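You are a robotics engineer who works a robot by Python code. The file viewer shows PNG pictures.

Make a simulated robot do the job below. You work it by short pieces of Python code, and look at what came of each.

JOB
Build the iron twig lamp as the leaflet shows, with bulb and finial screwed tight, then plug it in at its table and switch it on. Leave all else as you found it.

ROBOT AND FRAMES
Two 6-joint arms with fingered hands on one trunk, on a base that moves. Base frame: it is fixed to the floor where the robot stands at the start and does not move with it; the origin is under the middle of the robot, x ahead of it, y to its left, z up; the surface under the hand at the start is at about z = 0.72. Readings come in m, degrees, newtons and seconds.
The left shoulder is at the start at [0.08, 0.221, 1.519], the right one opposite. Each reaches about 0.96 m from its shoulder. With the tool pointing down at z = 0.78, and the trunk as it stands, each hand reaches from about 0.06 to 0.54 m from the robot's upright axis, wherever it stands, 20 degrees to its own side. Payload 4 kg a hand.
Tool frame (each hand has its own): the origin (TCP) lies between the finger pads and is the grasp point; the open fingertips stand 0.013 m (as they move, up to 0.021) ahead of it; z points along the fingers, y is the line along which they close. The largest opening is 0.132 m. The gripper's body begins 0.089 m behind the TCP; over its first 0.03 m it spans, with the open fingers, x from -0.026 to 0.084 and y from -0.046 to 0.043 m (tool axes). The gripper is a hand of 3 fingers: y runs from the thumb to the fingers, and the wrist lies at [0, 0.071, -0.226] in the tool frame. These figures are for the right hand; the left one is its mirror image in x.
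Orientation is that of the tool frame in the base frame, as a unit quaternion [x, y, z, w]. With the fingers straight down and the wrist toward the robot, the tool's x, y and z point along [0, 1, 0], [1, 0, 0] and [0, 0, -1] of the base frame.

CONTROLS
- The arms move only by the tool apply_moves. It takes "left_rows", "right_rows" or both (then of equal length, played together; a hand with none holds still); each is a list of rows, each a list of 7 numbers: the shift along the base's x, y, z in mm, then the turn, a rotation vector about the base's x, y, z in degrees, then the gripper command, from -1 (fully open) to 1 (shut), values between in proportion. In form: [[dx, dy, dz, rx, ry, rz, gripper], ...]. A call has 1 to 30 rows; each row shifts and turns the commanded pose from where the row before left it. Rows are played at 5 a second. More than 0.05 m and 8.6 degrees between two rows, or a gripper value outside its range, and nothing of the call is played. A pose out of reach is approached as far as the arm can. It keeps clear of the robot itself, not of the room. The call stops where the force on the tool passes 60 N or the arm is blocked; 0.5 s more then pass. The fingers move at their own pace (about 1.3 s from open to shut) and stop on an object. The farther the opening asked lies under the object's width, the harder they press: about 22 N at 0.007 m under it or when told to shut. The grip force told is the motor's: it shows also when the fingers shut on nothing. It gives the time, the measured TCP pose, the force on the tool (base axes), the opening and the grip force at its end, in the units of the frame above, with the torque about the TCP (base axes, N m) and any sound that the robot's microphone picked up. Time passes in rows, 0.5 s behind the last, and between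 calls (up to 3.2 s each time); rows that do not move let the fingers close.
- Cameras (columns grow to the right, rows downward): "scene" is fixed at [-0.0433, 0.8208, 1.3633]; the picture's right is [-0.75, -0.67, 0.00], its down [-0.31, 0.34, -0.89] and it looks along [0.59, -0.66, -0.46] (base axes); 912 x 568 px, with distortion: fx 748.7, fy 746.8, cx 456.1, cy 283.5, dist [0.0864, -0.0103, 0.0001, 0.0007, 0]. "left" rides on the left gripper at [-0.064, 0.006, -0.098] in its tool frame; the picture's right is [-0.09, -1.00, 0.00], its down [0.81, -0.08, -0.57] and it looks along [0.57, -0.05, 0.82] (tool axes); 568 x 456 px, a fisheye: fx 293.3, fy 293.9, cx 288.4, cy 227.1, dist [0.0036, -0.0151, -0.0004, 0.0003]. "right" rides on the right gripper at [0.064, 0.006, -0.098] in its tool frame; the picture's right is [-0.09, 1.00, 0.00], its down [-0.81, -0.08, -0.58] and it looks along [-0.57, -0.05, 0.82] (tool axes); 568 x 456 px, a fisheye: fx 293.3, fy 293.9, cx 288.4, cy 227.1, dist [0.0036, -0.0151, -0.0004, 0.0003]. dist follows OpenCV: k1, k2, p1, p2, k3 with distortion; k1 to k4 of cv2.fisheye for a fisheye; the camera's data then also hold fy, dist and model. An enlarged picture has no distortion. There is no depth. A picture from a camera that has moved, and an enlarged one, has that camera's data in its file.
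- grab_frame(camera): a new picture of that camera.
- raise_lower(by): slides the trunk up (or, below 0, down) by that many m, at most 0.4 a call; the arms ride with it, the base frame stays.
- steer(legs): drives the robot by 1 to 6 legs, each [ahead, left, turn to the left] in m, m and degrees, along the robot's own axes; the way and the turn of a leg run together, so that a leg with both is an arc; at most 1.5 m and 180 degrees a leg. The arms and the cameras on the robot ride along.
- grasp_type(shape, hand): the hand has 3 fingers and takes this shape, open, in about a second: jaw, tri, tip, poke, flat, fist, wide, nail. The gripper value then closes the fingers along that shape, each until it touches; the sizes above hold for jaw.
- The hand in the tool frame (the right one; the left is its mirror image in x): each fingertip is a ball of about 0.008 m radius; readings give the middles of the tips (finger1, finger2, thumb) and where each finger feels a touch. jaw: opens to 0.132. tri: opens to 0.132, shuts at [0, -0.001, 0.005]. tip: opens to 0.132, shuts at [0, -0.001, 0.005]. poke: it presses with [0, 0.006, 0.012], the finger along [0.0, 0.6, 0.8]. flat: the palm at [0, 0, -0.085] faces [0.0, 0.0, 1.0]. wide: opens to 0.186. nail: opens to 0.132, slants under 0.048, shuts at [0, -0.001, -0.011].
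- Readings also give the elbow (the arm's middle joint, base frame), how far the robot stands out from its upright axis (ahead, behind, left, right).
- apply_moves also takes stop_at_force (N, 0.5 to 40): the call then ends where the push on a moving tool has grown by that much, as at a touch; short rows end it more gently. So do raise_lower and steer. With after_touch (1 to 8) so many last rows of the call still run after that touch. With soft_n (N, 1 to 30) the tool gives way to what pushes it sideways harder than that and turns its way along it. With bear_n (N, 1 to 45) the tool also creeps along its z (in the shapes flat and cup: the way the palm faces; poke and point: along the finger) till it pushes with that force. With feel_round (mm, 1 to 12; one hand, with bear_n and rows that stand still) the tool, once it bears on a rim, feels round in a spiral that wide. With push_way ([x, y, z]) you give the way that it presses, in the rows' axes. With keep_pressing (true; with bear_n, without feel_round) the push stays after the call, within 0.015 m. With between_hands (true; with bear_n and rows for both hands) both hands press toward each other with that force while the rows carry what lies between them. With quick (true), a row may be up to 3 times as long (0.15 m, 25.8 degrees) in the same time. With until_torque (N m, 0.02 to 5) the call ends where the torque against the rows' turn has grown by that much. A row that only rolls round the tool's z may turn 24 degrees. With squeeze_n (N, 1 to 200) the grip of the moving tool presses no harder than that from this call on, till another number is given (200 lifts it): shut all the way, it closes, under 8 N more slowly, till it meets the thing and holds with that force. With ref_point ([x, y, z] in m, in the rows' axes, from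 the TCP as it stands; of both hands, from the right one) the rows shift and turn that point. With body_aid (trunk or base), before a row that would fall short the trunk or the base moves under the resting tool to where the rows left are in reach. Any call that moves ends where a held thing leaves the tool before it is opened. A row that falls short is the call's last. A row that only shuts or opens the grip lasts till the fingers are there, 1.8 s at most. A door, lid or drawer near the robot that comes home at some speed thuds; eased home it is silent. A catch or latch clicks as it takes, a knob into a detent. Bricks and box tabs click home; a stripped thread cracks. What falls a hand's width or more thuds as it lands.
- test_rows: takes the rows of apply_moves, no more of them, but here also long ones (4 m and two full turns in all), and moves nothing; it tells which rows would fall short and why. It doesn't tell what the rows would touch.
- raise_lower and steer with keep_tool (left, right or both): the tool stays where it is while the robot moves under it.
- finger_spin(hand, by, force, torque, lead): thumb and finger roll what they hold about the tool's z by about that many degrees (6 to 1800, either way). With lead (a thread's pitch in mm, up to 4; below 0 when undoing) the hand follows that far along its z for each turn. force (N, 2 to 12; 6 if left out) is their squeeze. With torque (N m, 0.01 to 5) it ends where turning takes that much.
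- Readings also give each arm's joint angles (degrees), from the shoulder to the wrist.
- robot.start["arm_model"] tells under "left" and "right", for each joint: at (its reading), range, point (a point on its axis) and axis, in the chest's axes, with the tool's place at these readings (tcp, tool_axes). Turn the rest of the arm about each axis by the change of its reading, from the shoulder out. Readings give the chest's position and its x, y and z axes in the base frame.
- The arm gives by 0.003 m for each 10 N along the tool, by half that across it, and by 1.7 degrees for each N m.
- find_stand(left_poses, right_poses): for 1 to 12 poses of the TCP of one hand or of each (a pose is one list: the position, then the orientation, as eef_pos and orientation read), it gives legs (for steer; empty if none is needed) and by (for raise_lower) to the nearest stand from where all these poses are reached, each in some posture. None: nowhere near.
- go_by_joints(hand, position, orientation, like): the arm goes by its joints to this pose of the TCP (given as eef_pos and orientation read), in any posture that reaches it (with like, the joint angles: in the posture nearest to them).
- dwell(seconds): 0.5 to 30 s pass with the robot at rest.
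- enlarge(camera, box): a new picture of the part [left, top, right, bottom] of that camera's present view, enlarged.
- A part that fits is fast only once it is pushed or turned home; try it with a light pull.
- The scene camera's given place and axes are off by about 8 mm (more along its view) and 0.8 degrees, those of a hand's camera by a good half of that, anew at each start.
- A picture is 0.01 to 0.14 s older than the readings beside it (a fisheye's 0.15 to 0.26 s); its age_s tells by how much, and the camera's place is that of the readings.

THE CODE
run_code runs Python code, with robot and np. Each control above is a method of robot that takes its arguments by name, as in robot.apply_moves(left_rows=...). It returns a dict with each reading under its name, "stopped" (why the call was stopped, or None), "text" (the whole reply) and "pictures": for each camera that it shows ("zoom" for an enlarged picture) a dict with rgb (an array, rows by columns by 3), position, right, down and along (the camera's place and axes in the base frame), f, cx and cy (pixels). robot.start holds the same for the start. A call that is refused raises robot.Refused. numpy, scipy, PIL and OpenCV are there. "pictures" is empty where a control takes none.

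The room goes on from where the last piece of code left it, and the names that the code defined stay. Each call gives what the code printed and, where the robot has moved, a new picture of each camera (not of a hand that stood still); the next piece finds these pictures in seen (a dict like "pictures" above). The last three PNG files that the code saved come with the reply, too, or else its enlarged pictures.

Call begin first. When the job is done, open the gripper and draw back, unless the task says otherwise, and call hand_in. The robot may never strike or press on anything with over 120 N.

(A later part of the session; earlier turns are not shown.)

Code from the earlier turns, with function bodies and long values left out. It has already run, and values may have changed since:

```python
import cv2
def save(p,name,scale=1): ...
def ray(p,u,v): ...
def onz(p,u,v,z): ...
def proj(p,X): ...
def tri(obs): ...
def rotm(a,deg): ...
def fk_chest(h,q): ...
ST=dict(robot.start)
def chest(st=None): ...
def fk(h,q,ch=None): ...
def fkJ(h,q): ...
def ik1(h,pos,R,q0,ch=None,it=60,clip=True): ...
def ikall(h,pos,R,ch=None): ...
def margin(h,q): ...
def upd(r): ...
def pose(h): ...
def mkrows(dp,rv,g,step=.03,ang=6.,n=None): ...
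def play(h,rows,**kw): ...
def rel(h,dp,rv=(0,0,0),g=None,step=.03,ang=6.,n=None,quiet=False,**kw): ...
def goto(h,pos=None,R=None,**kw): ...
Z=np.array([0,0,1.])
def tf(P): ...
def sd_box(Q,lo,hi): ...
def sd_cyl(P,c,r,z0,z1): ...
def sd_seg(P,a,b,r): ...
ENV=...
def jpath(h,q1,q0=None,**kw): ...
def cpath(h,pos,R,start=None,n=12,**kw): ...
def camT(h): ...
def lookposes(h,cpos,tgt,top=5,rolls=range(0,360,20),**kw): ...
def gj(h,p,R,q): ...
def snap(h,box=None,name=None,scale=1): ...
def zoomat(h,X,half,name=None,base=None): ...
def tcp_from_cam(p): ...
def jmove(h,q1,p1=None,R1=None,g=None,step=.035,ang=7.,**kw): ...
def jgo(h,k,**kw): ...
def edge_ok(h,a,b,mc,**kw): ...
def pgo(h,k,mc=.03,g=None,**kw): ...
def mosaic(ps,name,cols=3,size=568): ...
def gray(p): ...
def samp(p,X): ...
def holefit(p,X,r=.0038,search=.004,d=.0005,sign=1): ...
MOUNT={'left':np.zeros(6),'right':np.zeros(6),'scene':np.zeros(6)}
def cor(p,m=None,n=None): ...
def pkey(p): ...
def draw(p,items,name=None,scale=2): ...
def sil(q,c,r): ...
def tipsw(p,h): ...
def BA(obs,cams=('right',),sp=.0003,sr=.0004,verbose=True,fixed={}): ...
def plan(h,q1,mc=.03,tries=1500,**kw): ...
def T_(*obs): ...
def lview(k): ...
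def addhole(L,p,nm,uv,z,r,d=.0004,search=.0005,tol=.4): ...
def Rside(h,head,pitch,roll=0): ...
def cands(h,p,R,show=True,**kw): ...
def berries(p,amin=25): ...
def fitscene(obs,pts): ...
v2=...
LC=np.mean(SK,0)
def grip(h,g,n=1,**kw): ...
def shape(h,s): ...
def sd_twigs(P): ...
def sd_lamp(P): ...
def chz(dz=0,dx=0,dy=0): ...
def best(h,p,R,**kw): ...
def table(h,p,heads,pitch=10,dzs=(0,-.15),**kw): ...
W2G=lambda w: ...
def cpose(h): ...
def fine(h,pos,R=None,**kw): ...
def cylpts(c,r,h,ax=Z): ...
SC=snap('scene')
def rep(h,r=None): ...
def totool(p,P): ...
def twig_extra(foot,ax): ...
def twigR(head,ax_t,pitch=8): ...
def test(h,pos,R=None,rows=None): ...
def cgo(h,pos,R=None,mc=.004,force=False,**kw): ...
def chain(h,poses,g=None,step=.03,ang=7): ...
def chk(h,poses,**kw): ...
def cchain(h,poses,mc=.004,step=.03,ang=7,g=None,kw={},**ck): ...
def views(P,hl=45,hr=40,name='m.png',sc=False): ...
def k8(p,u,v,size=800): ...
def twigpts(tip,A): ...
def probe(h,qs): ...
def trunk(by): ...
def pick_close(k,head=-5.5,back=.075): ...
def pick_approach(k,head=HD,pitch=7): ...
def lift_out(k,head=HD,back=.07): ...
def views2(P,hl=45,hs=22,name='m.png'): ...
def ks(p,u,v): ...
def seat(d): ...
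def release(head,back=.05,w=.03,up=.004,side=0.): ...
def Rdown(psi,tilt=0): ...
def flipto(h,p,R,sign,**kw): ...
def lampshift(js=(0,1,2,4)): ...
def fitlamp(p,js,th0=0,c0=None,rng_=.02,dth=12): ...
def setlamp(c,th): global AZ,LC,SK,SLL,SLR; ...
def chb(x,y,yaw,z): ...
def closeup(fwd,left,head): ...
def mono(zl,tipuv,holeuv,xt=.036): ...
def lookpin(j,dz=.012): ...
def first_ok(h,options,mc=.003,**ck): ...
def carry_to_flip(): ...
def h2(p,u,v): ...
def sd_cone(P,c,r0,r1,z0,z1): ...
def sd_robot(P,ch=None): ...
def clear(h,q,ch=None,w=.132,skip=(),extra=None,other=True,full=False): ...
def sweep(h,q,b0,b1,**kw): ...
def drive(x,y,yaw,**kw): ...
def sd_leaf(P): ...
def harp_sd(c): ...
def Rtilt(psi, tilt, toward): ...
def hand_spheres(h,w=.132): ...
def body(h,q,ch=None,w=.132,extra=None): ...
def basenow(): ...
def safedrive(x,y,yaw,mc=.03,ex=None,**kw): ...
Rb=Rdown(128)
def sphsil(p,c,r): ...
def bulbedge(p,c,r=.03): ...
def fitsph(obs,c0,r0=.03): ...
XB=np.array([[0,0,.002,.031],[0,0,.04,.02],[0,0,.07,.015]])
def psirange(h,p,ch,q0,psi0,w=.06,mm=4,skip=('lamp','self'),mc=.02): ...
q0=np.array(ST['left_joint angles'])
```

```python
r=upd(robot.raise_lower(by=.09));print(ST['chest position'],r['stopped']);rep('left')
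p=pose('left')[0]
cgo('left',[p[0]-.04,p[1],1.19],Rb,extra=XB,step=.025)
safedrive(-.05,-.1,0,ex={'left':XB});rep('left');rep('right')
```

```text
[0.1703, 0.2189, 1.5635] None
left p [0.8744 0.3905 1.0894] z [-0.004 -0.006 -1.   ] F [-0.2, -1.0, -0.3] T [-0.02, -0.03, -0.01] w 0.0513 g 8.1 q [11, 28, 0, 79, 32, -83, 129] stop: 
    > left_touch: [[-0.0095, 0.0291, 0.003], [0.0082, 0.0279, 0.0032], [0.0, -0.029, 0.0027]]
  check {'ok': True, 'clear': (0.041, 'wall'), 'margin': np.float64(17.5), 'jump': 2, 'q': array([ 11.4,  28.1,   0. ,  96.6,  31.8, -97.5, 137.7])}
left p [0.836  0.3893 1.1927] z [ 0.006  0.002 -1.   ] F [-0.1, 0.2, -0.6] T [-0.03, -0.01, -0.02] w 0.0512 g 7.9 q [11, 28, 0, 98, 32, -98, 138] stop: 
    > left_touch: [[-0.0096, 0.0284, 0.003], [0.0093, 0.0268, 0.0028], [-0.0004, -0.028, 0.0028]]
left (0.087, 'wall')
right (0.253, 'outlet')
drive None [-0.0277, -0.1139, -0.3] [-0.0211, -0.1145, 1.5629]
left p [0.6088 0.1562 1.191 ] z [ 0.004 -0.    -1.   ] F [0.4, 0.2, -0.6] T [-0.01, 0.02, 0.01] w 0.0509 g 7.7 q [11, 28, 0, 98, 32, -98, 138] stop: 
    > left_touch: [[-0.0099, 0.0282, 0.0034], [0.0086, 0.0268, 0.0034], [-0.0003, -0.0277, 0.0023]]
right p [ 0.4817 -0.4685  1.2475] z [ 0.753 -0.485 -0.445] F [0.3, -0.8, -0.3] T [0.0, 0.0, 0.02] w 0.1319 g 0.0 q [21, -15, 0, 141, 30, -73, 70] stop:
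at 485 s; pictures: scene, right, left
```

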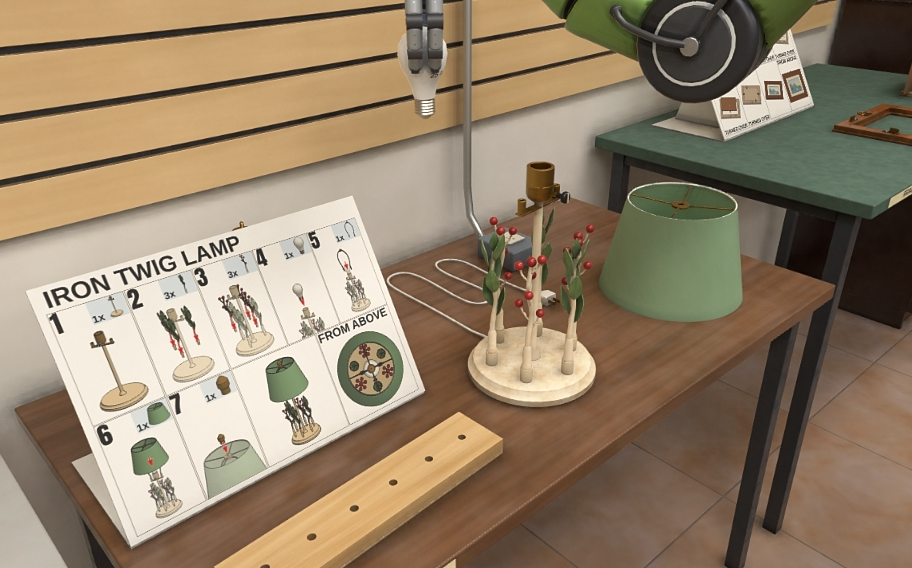

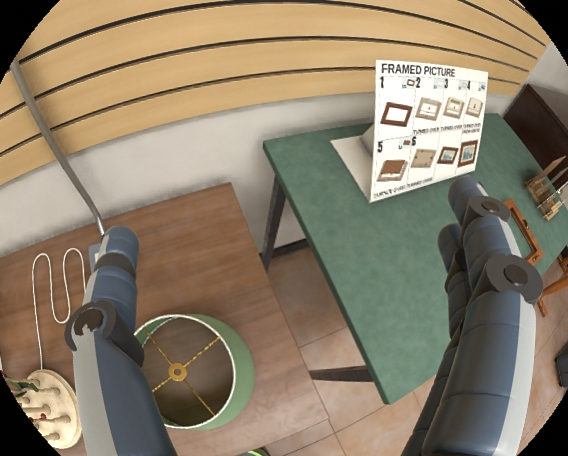

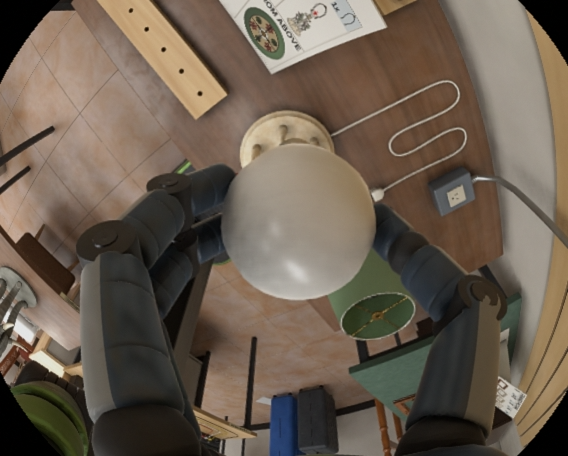

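```python
CUP=np.r_[LC[:2],1.044]
LP={}
for cp in[(.40,-.13,1.10),(.44,-.17,1.10),(.38,-.12,1.06),(.46,-.18,1.12)]:
    print(cp);LP[cp]=lookposes('right',cp,CUP+[0,0,.02],top=3)
```

```text
(0.4, -0.13, 1.1)
20 [ 0.464 -0.033  1.083] [-20.   4.   0.  53. 125. -88. -42.] (0.068, 'shade') 27 112 (0.068, 'shade')
140 [ 0.467 -0.036  1.079] [-48. -11.   0. 103.  93.  40. 114.] (0.055, 'lamp') 44 113 (0.055, 'lamp')
40 [ 0.465 -0.034  1.083] [-28.  -0.   0.  59. 144. -80. -34.] (0.055, 'lamp') 20 114 (0.055, 'lamp')
(0.44, -0.17, 1.1)
140 [ 0.481 -0.062  1.081] [-32. -14.   0. 106.  97.   9. 111.] (0.066, 'twigs') 41 82 (0.066, 'twigs')
40 [ 0.479 -0.06   1.084] [-15.   6.   0.  51. 129. -98. -19.] (0.048, 'shade') 17 99 (0.048, 'shade')
20 [ 0.478 -0.06   1.084] [ -11.   15.    0.   38.  112. -108.  -37.] (0.035, 'shade') 7 107 (0.035, 'shade')
(0.38, -0.12, 1.06)
180 [ 0.457 -0.031  1.06 ] [-42. -12.   0. 107. 130.  44. 119.] (0.068, 'lamp') 34 117 (0.065, 'lamp')
160 [ 0.458 -0.032  1.061] [-49. -12.   0. 102. -79. -47. -48.] (0.054, 'lamp') 45 118 (0.052, 'lamp')
160 [ 0.458 -0.032  1.061] [-49. -12.   0. 102. 101.  47. 132.] (0.054, 'lamp') 40 120 (0.052, 'lamp')
(0.46, -0.18, 1.12)
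40 [ 0.487 -0.069  1.095] [-10.   6.   0.  57. 122. -98.  -8.] (0.064, 'shade') 17 92 (0.064, 'shade')
20 [ 0.486 -0.068  1.095] [  -8.   15.    0.   44.  107. -110.  -27.] (0.063, 'shade') 5 97 (0.063, 'shade')
60 [ 0.488 -0.069  1.095] [-14.  -2.   0.  69. 134. -81.   7.] (0.072, 'lamp') 30 103 (0.072, 'lamp')
at 485 s; pictures: none, as the robot has not moved
```

```python
for cp in[(.38,-.19,1.10),(.36,-.16,1.10),(.42,-.21,1.10)]:
    print(cp);LP[cp]=lookposes('right',cp,CUP+[0,0,.02],top=4)
```

```text
(0.38, -0.19, 1.1)
140 [ 0.441 -0.091  1.084] [-41. -21.   0. 111.  87.  29. 122.] (0.096, 'twigs') 36 102 (0.096, 'twigs')
160 [ 0.441 -0.091  1.083] [-36. -19.   0. 116. 129.  33.  94.] (0.113, 'twigs') 31 105 (0.113, 'twigs')
20 [ 0.438 -0.089  1.087] [-11.   0.   0.  57. 120. -99. -37.] (0.05, 'shade') 16 107 (0.05, 'shade')
40 [ 0.439 -0.089  1.087] [-18.  -5.   0.  63. 137. -89. -26.] (0.083, 'shade') 26 107 (0.083, 'shade')
(0.36, -0.16, 1.1)
20 [ 0.43  -0.067  1.086] [-19.  -3.   0.  61. 127. -88. -44.] (0.08, 'shade') 27 114 (0.08, 'shade')
40 [ 0.431 -0.068  1.087] [-28.  -7.   0.  65. 147. -80. -37.] (0.09, 'twigs') 17 117 (0.09, 'twigs')
140 [ 0.433 -0.07   1.083] [-51. -18.   0. 108.  89.  47. 119.] (0.09, 'twigs') 39 120 (0.09, 'twigs')
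0 [ 0.43  -0.066  1.086] [-12.  -1.   0.  62. 109. -92. -51.] (0.063, 'shade') 23 121 (0.063, 'shade')
(0.42, -0.21, 1.1)
140 [ 0.464 -0.102  1.084] [-27. -20.   0. 110.  75.   6. 134.] (0.095, 'twigs') 37 78 (0.095, 'twigs')
40 [ 0.461 -0.101  1.088] [ -10.    2.    0.   56.  129. -101.  -16.] (0.045, 'shade') 14 98 (0.045, 'shade')
60 [ 0.462 -0.101  1.087] [-15.  -6.   0.  68. 143. -85.  -3.] (0.085, 'shade') 21 112 (0.085, 'shade')
80 [ 0.463 -0.102  1.087] [-20. -13.   0.  80. 155. -66.   7.] (0.077, 'twigs') 9 125 (0.077, 'twigs')
at 485 s; pictures: none, as the robot has not moved
```

```python
o=LP[(.38,-.19,1.10)][3]
gj('right',o['p'],o['R'],o['q'])
Rb=Rdown(125)
cgo('left',np.r_[LC[:2],1.16],Rb,extra=XB,step=.025)
def v2(P,hr=45,hs=45,name='m.png'):
    b=snap('right');zr=zoomat('right',P,hr,None,cor(b));zs=zoomat('scene',P,hs,None,cor(SC))
    if name:mosaic([zr,zs],name,2,800)
    return zr,zs
A1,A2=v2(np.r_[LC[:2],1.095],95,70)
```

```text
Traceback (most recent call last):
  File "code124", line 2, in <module>
    gj('right',o['p'],o['R'],o['q'])
    ~~^^^^^^^^^^^^^^^^^^^^^^^^^^^^^^
  File "code6", line 85, in gj
    r=upd(robot.go_by_joints(hand=h,position=[float(x) for x in p],orientation=[float(x) for x in Rot.from_matrix(R).as_quat()],like=[float(x) for x in q]));rep(h);return r
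          ~~~~~~~~~~~~~~~~~~^^^^^^^^^^^^^^^^^^^^^^^^^^^^^^^^^^^^^^^^^^^^^^^^^^^^^^^^^^^^^^^^^^^^^^^^^^^^^^^^^^^^^^^^^^^^^^^^^^^^^^^^^^^^^^^^^^^^^^^^^^^^^^^
Refused: it found no way there; nothing moved
at 485 s; pictures: scene
```

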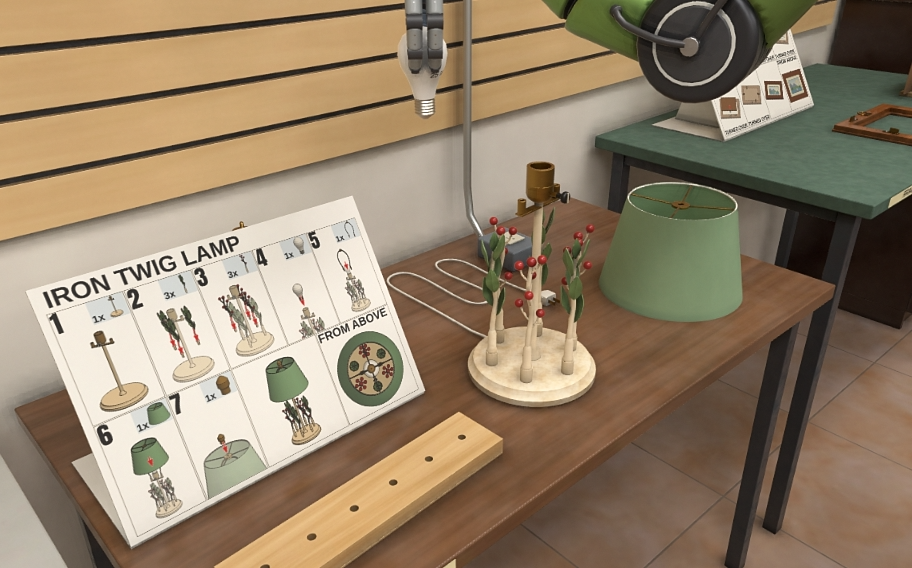

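```python
q0=np.array(ST['right_joint angles'])
for t in np.linspace(0,1,9):
    q=q0+(o['q']-q0)*t;print(q.round(),fk('right',q)[0].round(3),clear('right',q))
jmove('right',o['q'],o['p'],o['R'])
```

```text
[ 21. -15.   0. 141.  30. -73.  70.] [ 0.477 -0.469  1.25 ] (0.267, 'table2')
[ 16. -13.   0. 132.  44. -75.  58.] [ 0.511 -0.383  1.194] (0.283, 'shade')
[ 11. -12.   0. 122.  57. -77.  46.] [ 0.521 -0.295  1.152] (0.246, 'lamp')
[  6. -11.   0. 112.  70. -79.  34.] [ 0.512 -0.215  1.125] (0.177, 'lamp')
[  1. -10.   0. 102.  84. -81.  22.] [ 0.493 -0.151  1.113] (0.137, 'lamp')
[ -3.  -9.   0.  93.  97. -83.  10.] [ 0.472 -0.106  1.11 ] (0.129, 'lamp')
[ -8.  -8.   0.  83. 111. -85.  -2.] [ 0.454 -0.082  1.109] (0.117, 'lamp')
[-13.  -7.   0.  73. 124. -87. -14.] [ 0.444 -0.077  1.103] (0.096, 'shade')
[-18.  -5.   0.  63. 137. -89. -26.] [ 0.439 -0.089  1.087] (0.083, 'shade')
right p [ 0.4382 -0.0882  1.0872] z [0.757 0.566 0.327] F [0.1, -0.3, -0.2] T [0.03, -0.01, 0.01] w 0.1319 g 0.2 q [-18, -6, 0, 64, 137, -89, -26] stop:
at 491 s; pictures: scene, right
```

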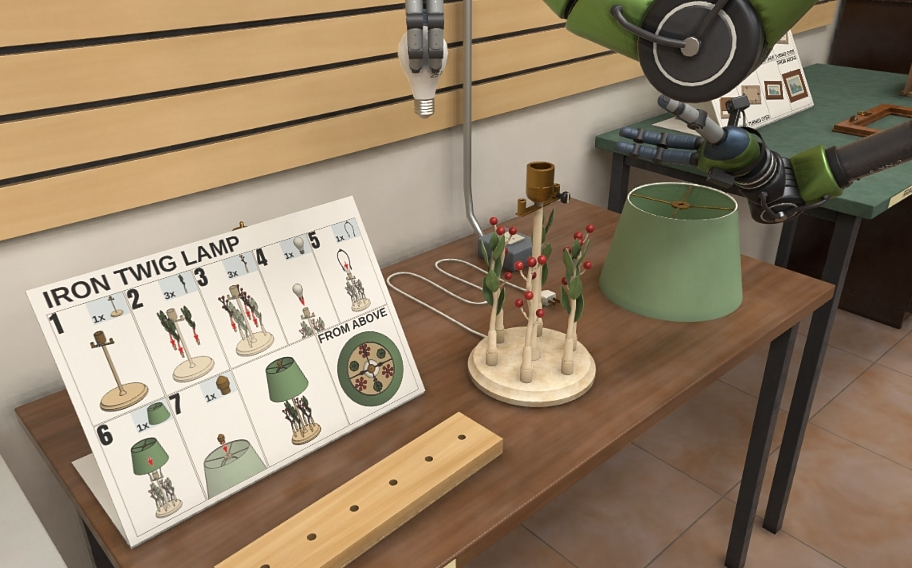

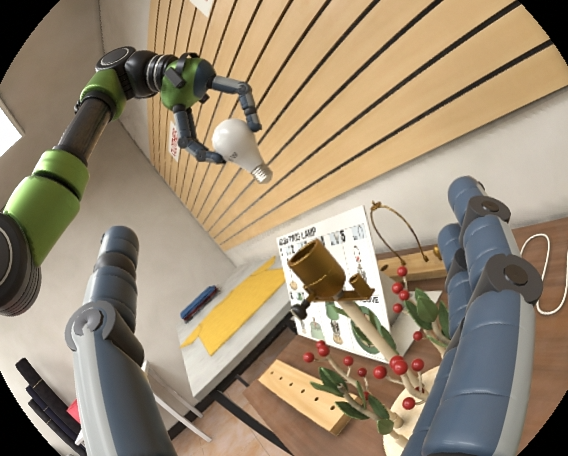

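```python
Rb=Rdown(125)
cgo('left',np.r_[LC[:2],1.15],Rb,extra=XB,step=.025)
def upright(p,P,half=.07,size=800):
    # virtual upright pinhole view of point P from picture p
    q=cor(p);a=np.array(P)-q['position'];D=np.linalg.norm(a);a/=D;r=np.cross(a,Z);r/=np.linalg.norm(r);d=np.cross(a,r)
    g=(np.arange(size)-(size-1)/2)/(size/2)*half;X=np.array(P)+g[None,:,None]*r+g[:,None,None]*d
    uv=proj(q,X.reshape(-1,3)).reshape(size,size,2).astype(np.float32)
    im=cv2.remap(p['rgb'],uv[...,0],uv[...,1],cv2.INTER_CUBIC)
    return dict(rgb=im,position=q['position'],right=r,down=d,along=a,f=D*size/2/half,cx=(size-1)/2,cy=(size-1)/2,cam='virt')
MOUNT['virt']=np.zeros(6)
def v2(P,half=.07,name='m.png',cams=('right','scene')):
    L=[]
    for c in cams:
        b=cor(SC) if c=='scene' else cor(snap(c));D=np.linalg.norm(np.array(P)-b['position'])
        hp=b['f']*half/D*(1.05 if c=='scene' else 1.4)
        L.append(upright(zoomat(c,P,min(hp,220),None,b),P,half))
    if name:mosaic(L,name,len(L),800 if len(L)<3 else 660)
    return L
A1,A2=v2(np.r_[LC[:2],1.095],.09)
```

```text
check {'ok': True, 'clear': (0.02, 'lamp'), 'margin': np.float64(16.2), 'jump': 2, 'q': array([ -0.9,  12.8,   0. , 113. ,  31.6, -98.1, 138.6])}
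left p [0.514  0.0394 1.1517] z [-0.004 -0.001 -1.   ] F [0.4, 0.6, -0.8] T [0.01, -0.02, -0.02] w 0.0511 g 7.9 q [-1, 12, 0, 114, 32, -99, 139] stop: 
    > left_touch: [[-0.0093, 0.0292, 0.0026], [0.0094, 0.0272, 0.0031], [-0.0001, -0.0293, -0.0002]]
at 493 s; pictures: scene, left, m.png
```

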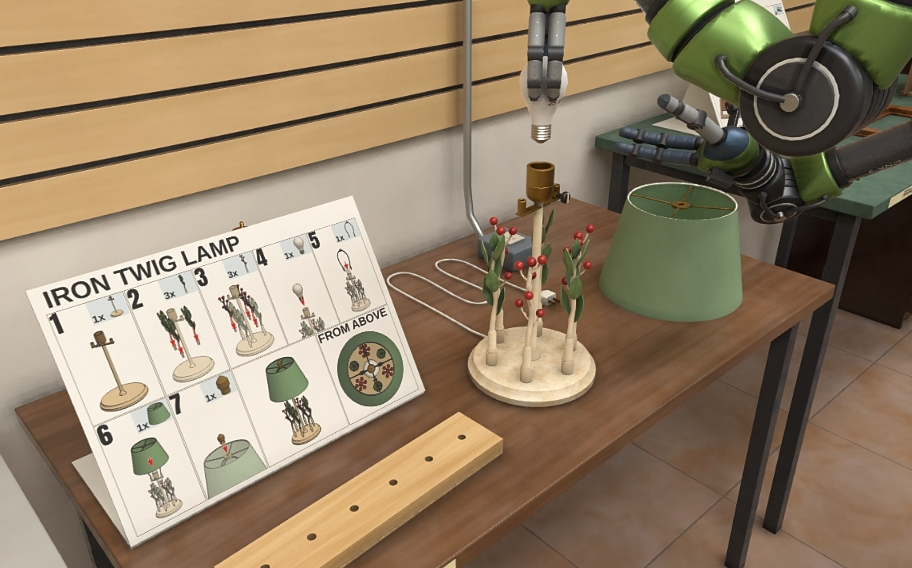

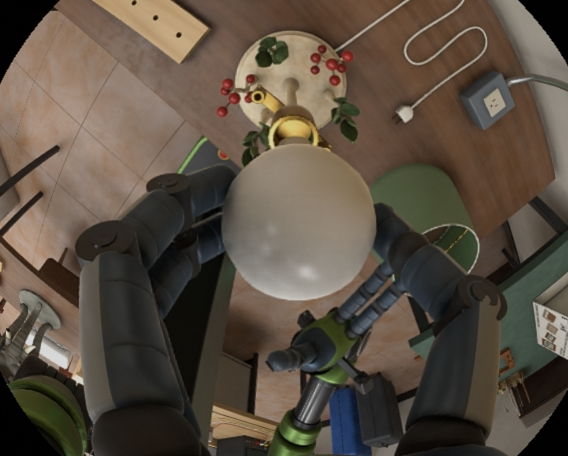

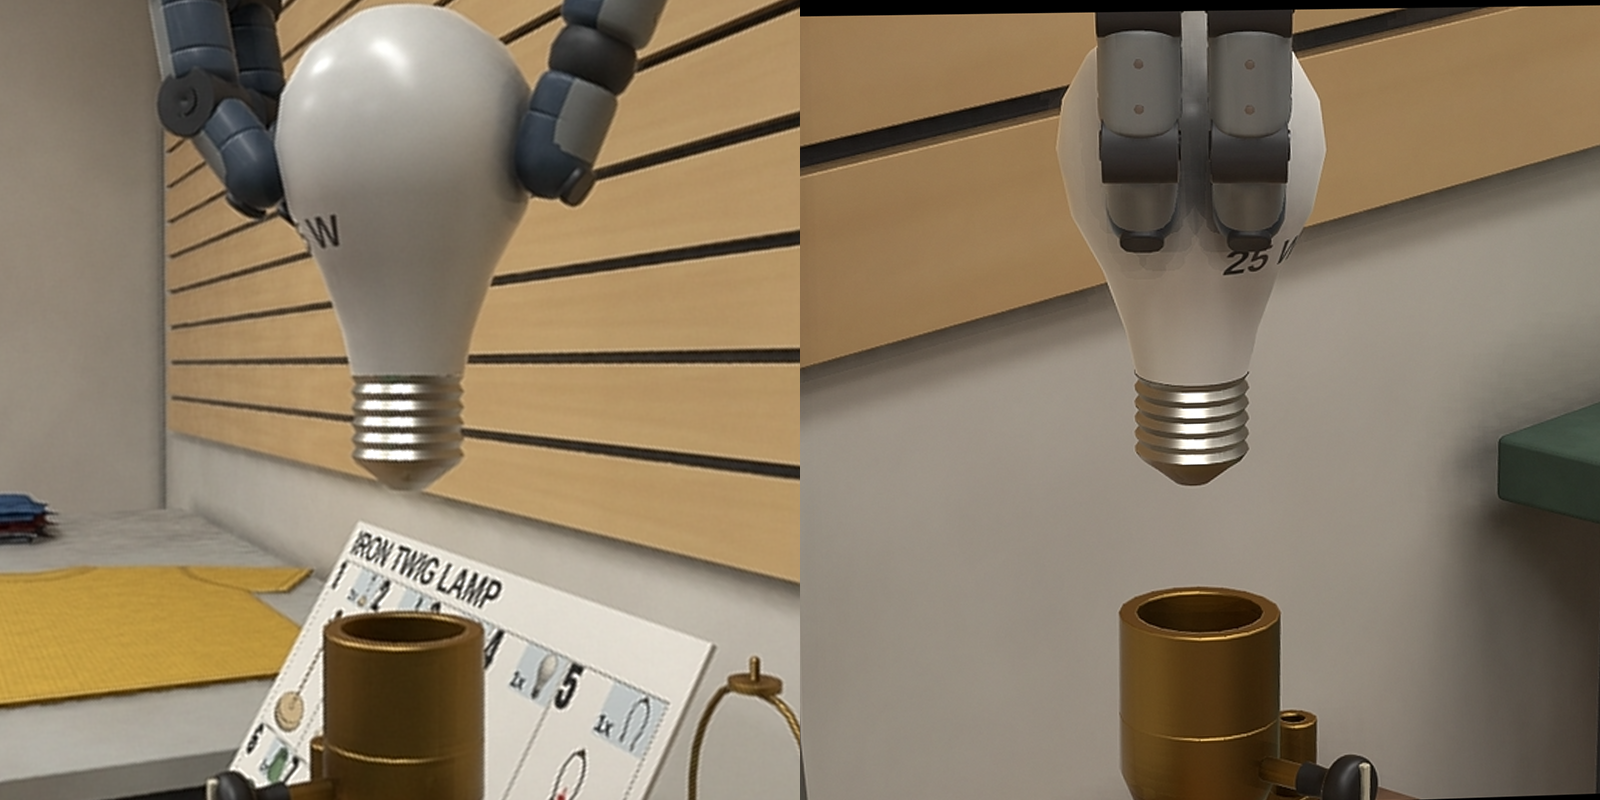

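```python
def off2(L,px,half):
    A=np.array([l['right'][:2] for l in L]);return np.r_[np.linalg.lstsq(A,np.array(px)*half/400,rcond=None)[0],0]
d=off2([A1,A2],[4,-7.5],.09);print(d)
rel('left',-d+[0,0,-.03],step=.012)
A1,A2=v2(np.r_[LC[:2],1.055],.045)
```

```text
[0.0015 0.0008 0.    ]
left p [0.5133 0.038  1.1214] z [ 0.002  0.007 -1.   ] F [-1.1, -0.3, -0.3] T [0.02, 0.02, 0.02] w 0.0511 g 8.1 q [-1, 10, 0, 112, 31, -94, 137] stop: 
    > left_touch: [[-0.0105, 0.0279, 0.003], [0.0091, 0.0272, 0.003], [0.0002, -0.0294, 0.0]]
at 494 s; pictures: scene, left, m.png
```

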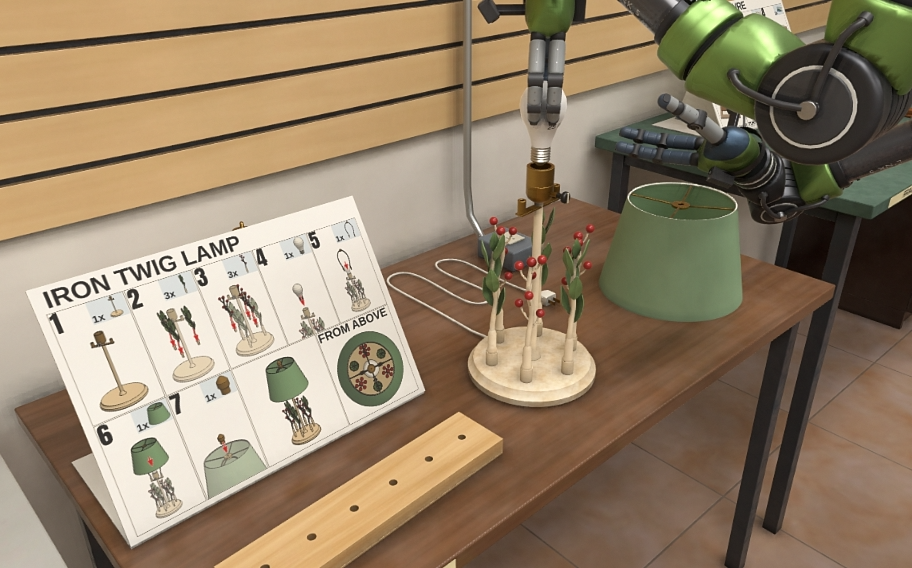

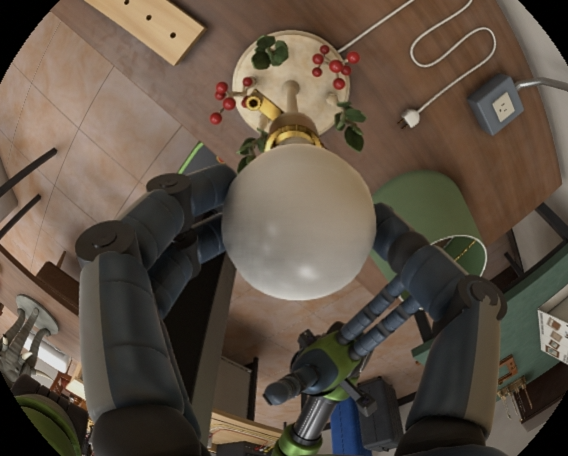

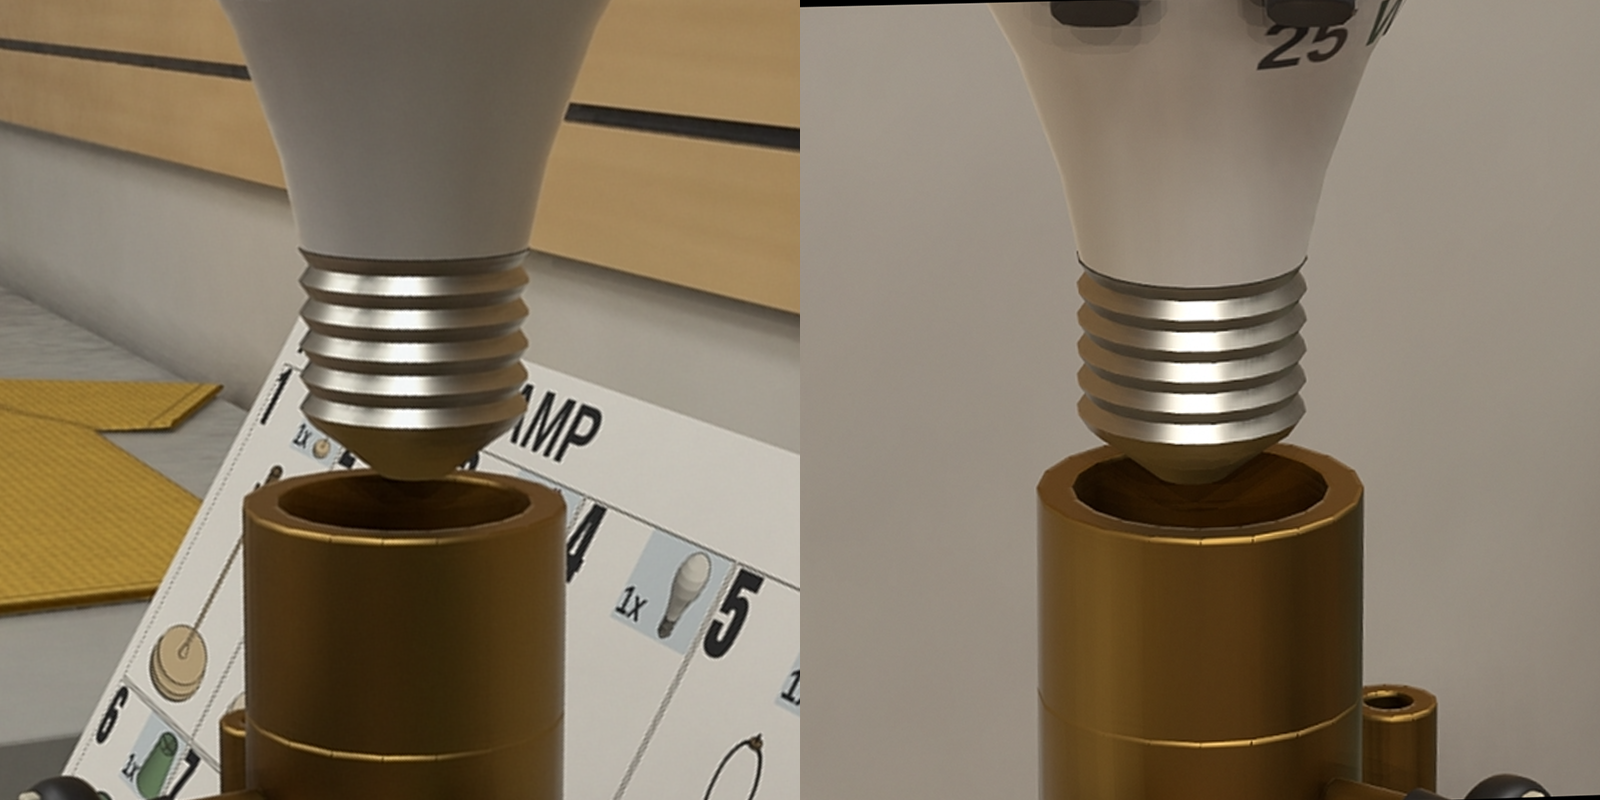

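```python
d=off2([A1,A2],[9,-8.5],.045);print(d)
rel('left',-d+[0,0,-.002],step=.012)
rel('left',[0,0,-.03],step=.002,stop_at_force=3)
print(ST['text'])
A1,A2=v2(np.r_[LC[:2],1.08],.07)
```

```text
[0.0012 0.     0.    ]
left p [0.5117 0.0384 1.1212] z [ 0.002  0.007 -1.   ] F [-0.6, -0.1, -0.3] T [-0.01, 0.0, 0.0] w 0.0511 g 7.8 q [-1, 10, 0, 112, 31, -94, 136] stop: 
    > left_touch: [[-0.0099, 0.0283, 0.0025], [0.0096, 0.0267, 0.0028], [0.0005, -0.0286, -0.0002]]
left p [0.5111 0.0381 1.1027] z [ 0.003  0.005 -1.   ] F [1.5, -0.7, -1.5] T [-0.03, -0.01, 0.02] w 0.0513 g 8.2 q [-1, 9, 0, 110, 31, -92, 135] stop: stopped in row 10 (left hand): the force on the tool changed by as much as was asked; the commanded pose now l
    > left_touch: [[-0.0097, 0.0274, 0.0031], [0.009, 0.0268, 0.0033], [0.0, -0.029, 0.001]]
clock: 497.4
left_eef_pos: [0.5111, 0.0381, 1.1027]
left_orientation: [-0.301, 0.953, 0.002, 0.002]
left_contact_force: [1.5, -0.7, -1.5]
left_torque: [-0.03, -0.01, 0.02]
left_width: 0.0513
left_grasp_force: 8.2
left_shape: tip
left_fingertips: [[-0.0122, 0.0326, 0.0051], [0.0117, 0.0326, 0.0049], [-0.0006, -0.0348, 0.004]]
left_touch: [[-0.0097, 0.0274, 0.0031], [0.009, 0.0268, 0.0033], [0.0, -0.029, 0.001]]
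left_joint angles: [-1.0, 8.7, 0.0, 110.3, 31.0, -92.0, 135.0]
left_elbow: [0.148, 0.102, 1.1988]
right_eef_pos: [0.4387, -0.0886, 1.0867]
right_orientation: [0.58, -0.002, 0.651, -0.49]
right_contact_force: [-0.5, -0.2, 0.5]
right_torque: [-0.02, 0.02, -0.01]
right_width: 0.1319
right_grasp_force: 0.0
right_shape: jaw
right_fingertips: [[0.0121, 0.0731, 0.0052], [-0.0122, 0.0747, 0.0052], [0.0003, -0.0751, 0.0051]]
right_joint angles: [-18.0, -6.0, 0.0, 64.3, 137.2, -89.4, -26.0]
right_elbow: [0.0526, -0.3352, 1.1873]
left joints allow a turn about the tool's z of: [40.0, -40.0]
trunk travel left (down, up): [-0.815, 0.025]
robot x, y, heading: [-0.0276, -0.1139, -0.3]
stands out: [0.61, 0.29, 0.294, 0.311]
chest position: [-0.021, -0.1153, 1.5626]
chest axes: [[1.0, -0.004, -0.0022], [0.004, 1.0, -0.0001], [0.0022, 0.0001, 1.0]]
stopped in row 10 (left hand): the force on the tool changed by as much as was asked; the commanded pose now lies on the row's line, as far along as the tool got
at 497 s; pictures: scene, left, m.png
```

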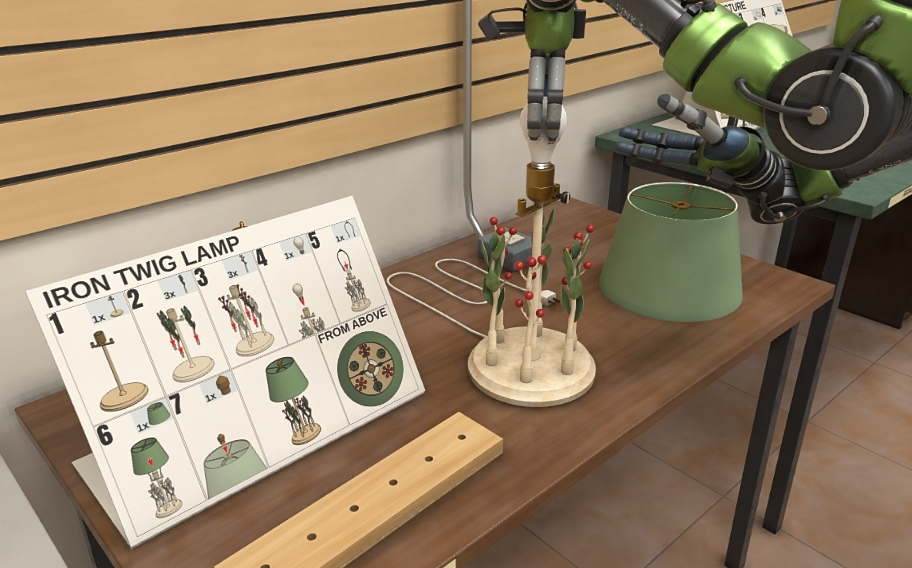

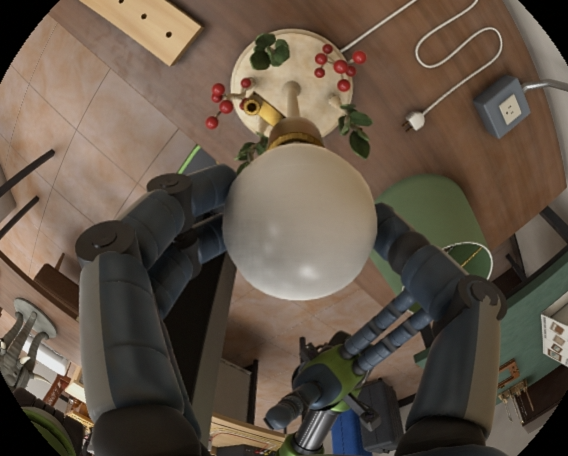

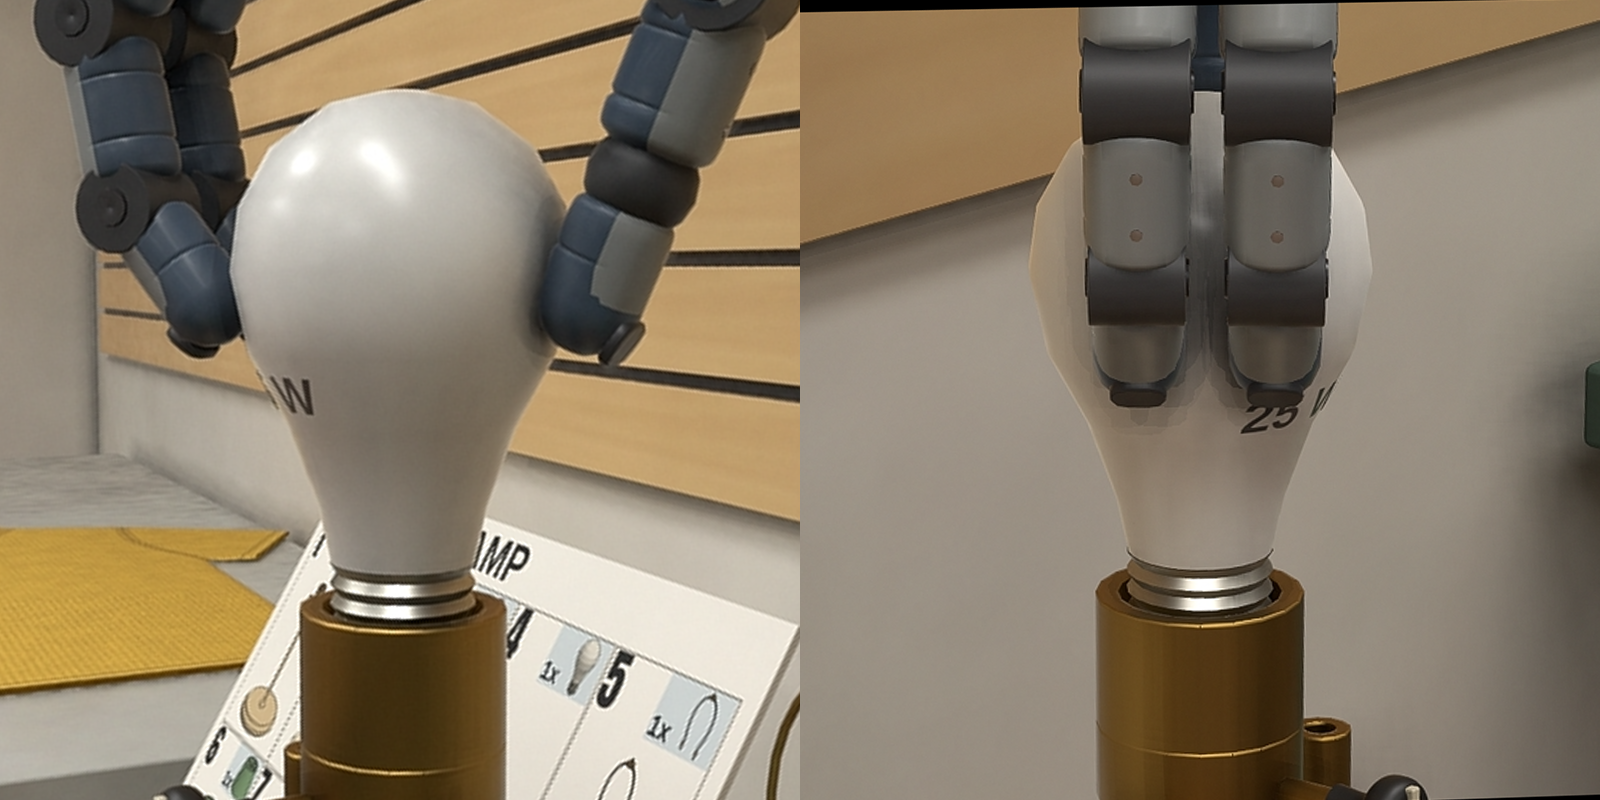

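```python
def rpt(r):
    for l in r['text'].split('\n'):
        if not l.startswith(('clock','left_','right_','trunk travel','robot x','stands out','chest')):print('   >>',l)
r=rel('left',[0,0,0],[0,0,-32],ang=4,bear_n=2,until_torque=.15);rpt(r)
A1,A2=v2(np.r_[LC[:2],1.08],.07)
```

```text
left p [0.5121 0.0386 1.102 ] z [ 0.008  0.002 -1.   ] F [0.7, 0.4, 2.0] T [-0.02, -0.01, 0.03] w 0.051 g 8.5 q [1, 14, 0, 103, 42, -108, 110] stop: 
    > left_touch: [[-0.0101, 0.027, 0.0021], [0.0091, 0.0257, 0.0035], [0.0004, -0.0287, -0.0004]]
   >> left joints allow a turn about the tool's z of: [10.0, -70.0]
at 500 s; pictures: scene, left, m.png
```

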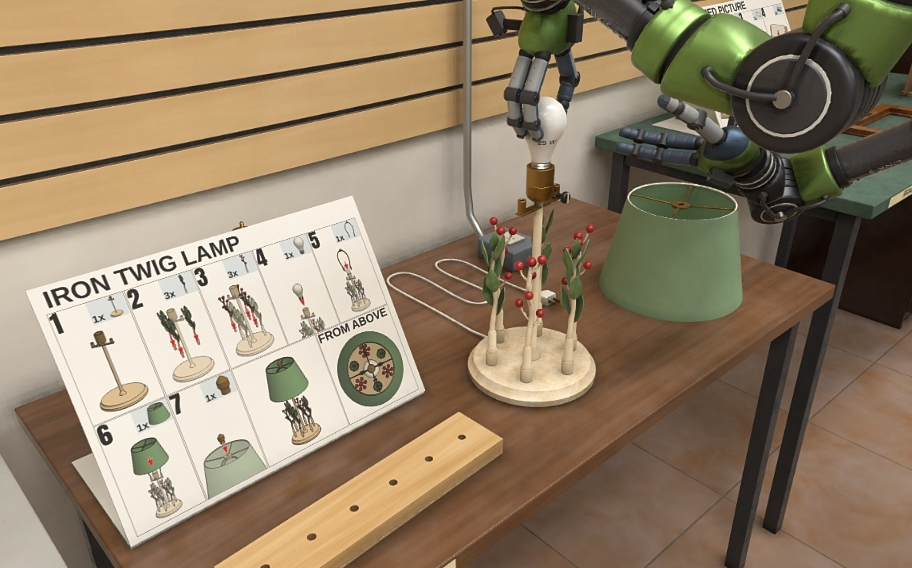

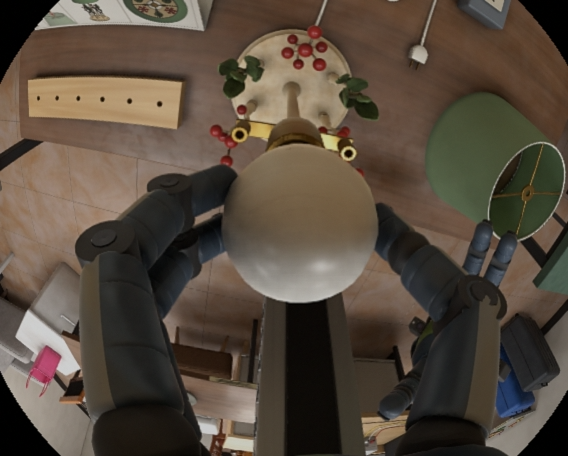

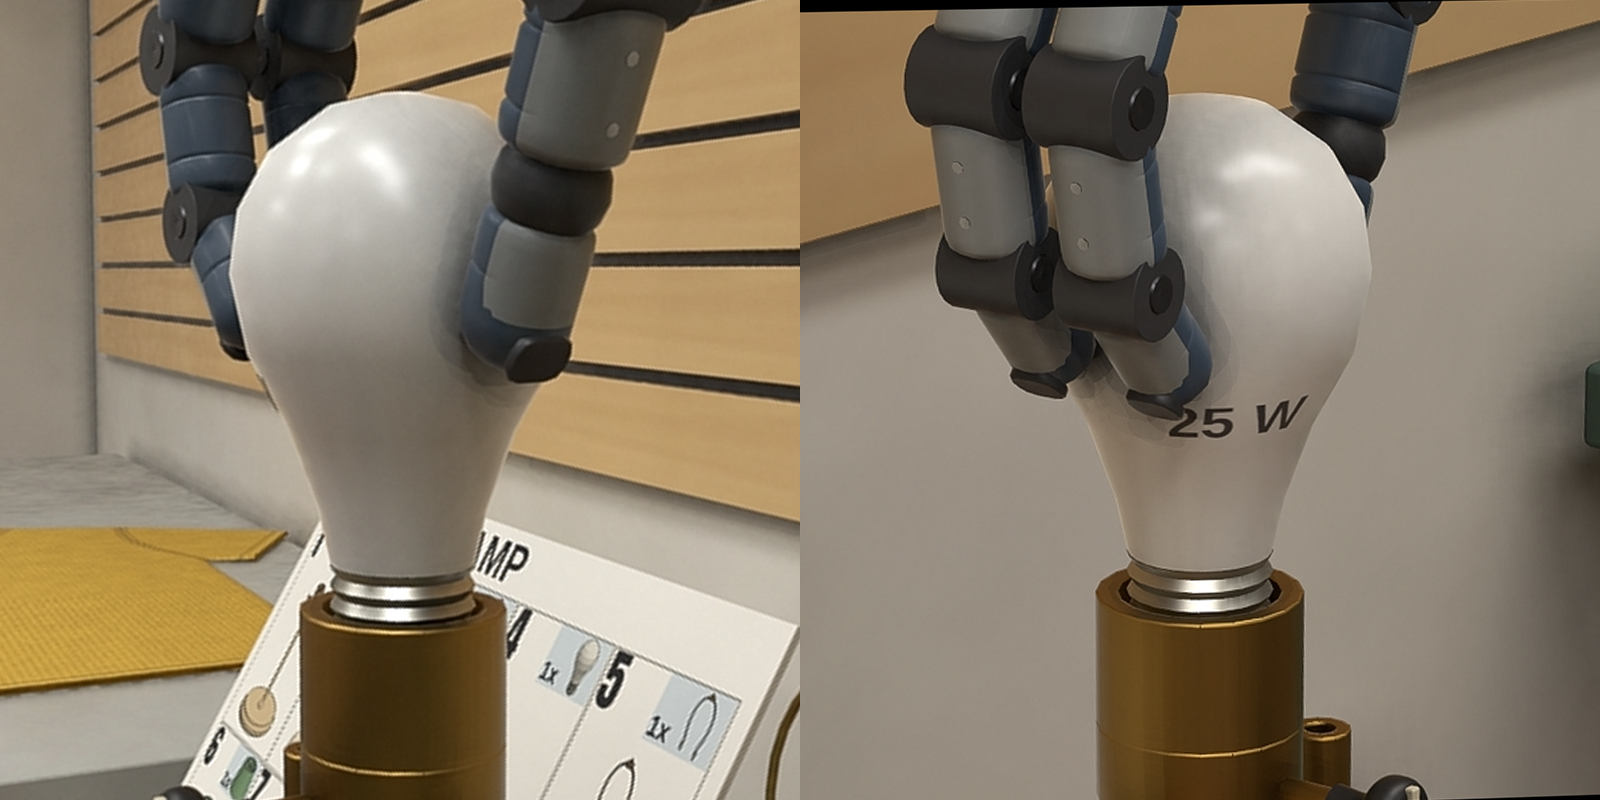

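```python
grip('left',W2G(.07),2)
fine('left',[.5118,.0386,1.1045],Rdown(135),ang=8)
r=upd(robot.finger_spin(hand='left',by=180,force=6,lead=3.6));rep('left');rpt(r)
A1,A2=v2(np.r_[LC[:2],1.08],.07)
```

```text
left p [0.51   0.0395 1.1028] z [-0.001 -0.003 -1.   ] F [1.3, 0.2, 1.0] T [0.01, 0.01, 0.02] w 0.0694 g 0.1 q [-2, 7, 0, 112, 26, -88, 143] stop: 
left p [0.5126 0.0397 1.098 ] z [ 0.005  0.003 -1.   ] F [0.6, 0.1, 0.4] T [-0.01, 0.0, 0.0] w 0.0627 g 0.1 q [0, 10, 0, 108, 35, -96, 126] stop: 
    > fingers rolled: 180.0
    > strokes: 6
   >> fingers rolled: 180.0
   >> strokes: 6
at 546 s; pictures: scene, left, m.png
```

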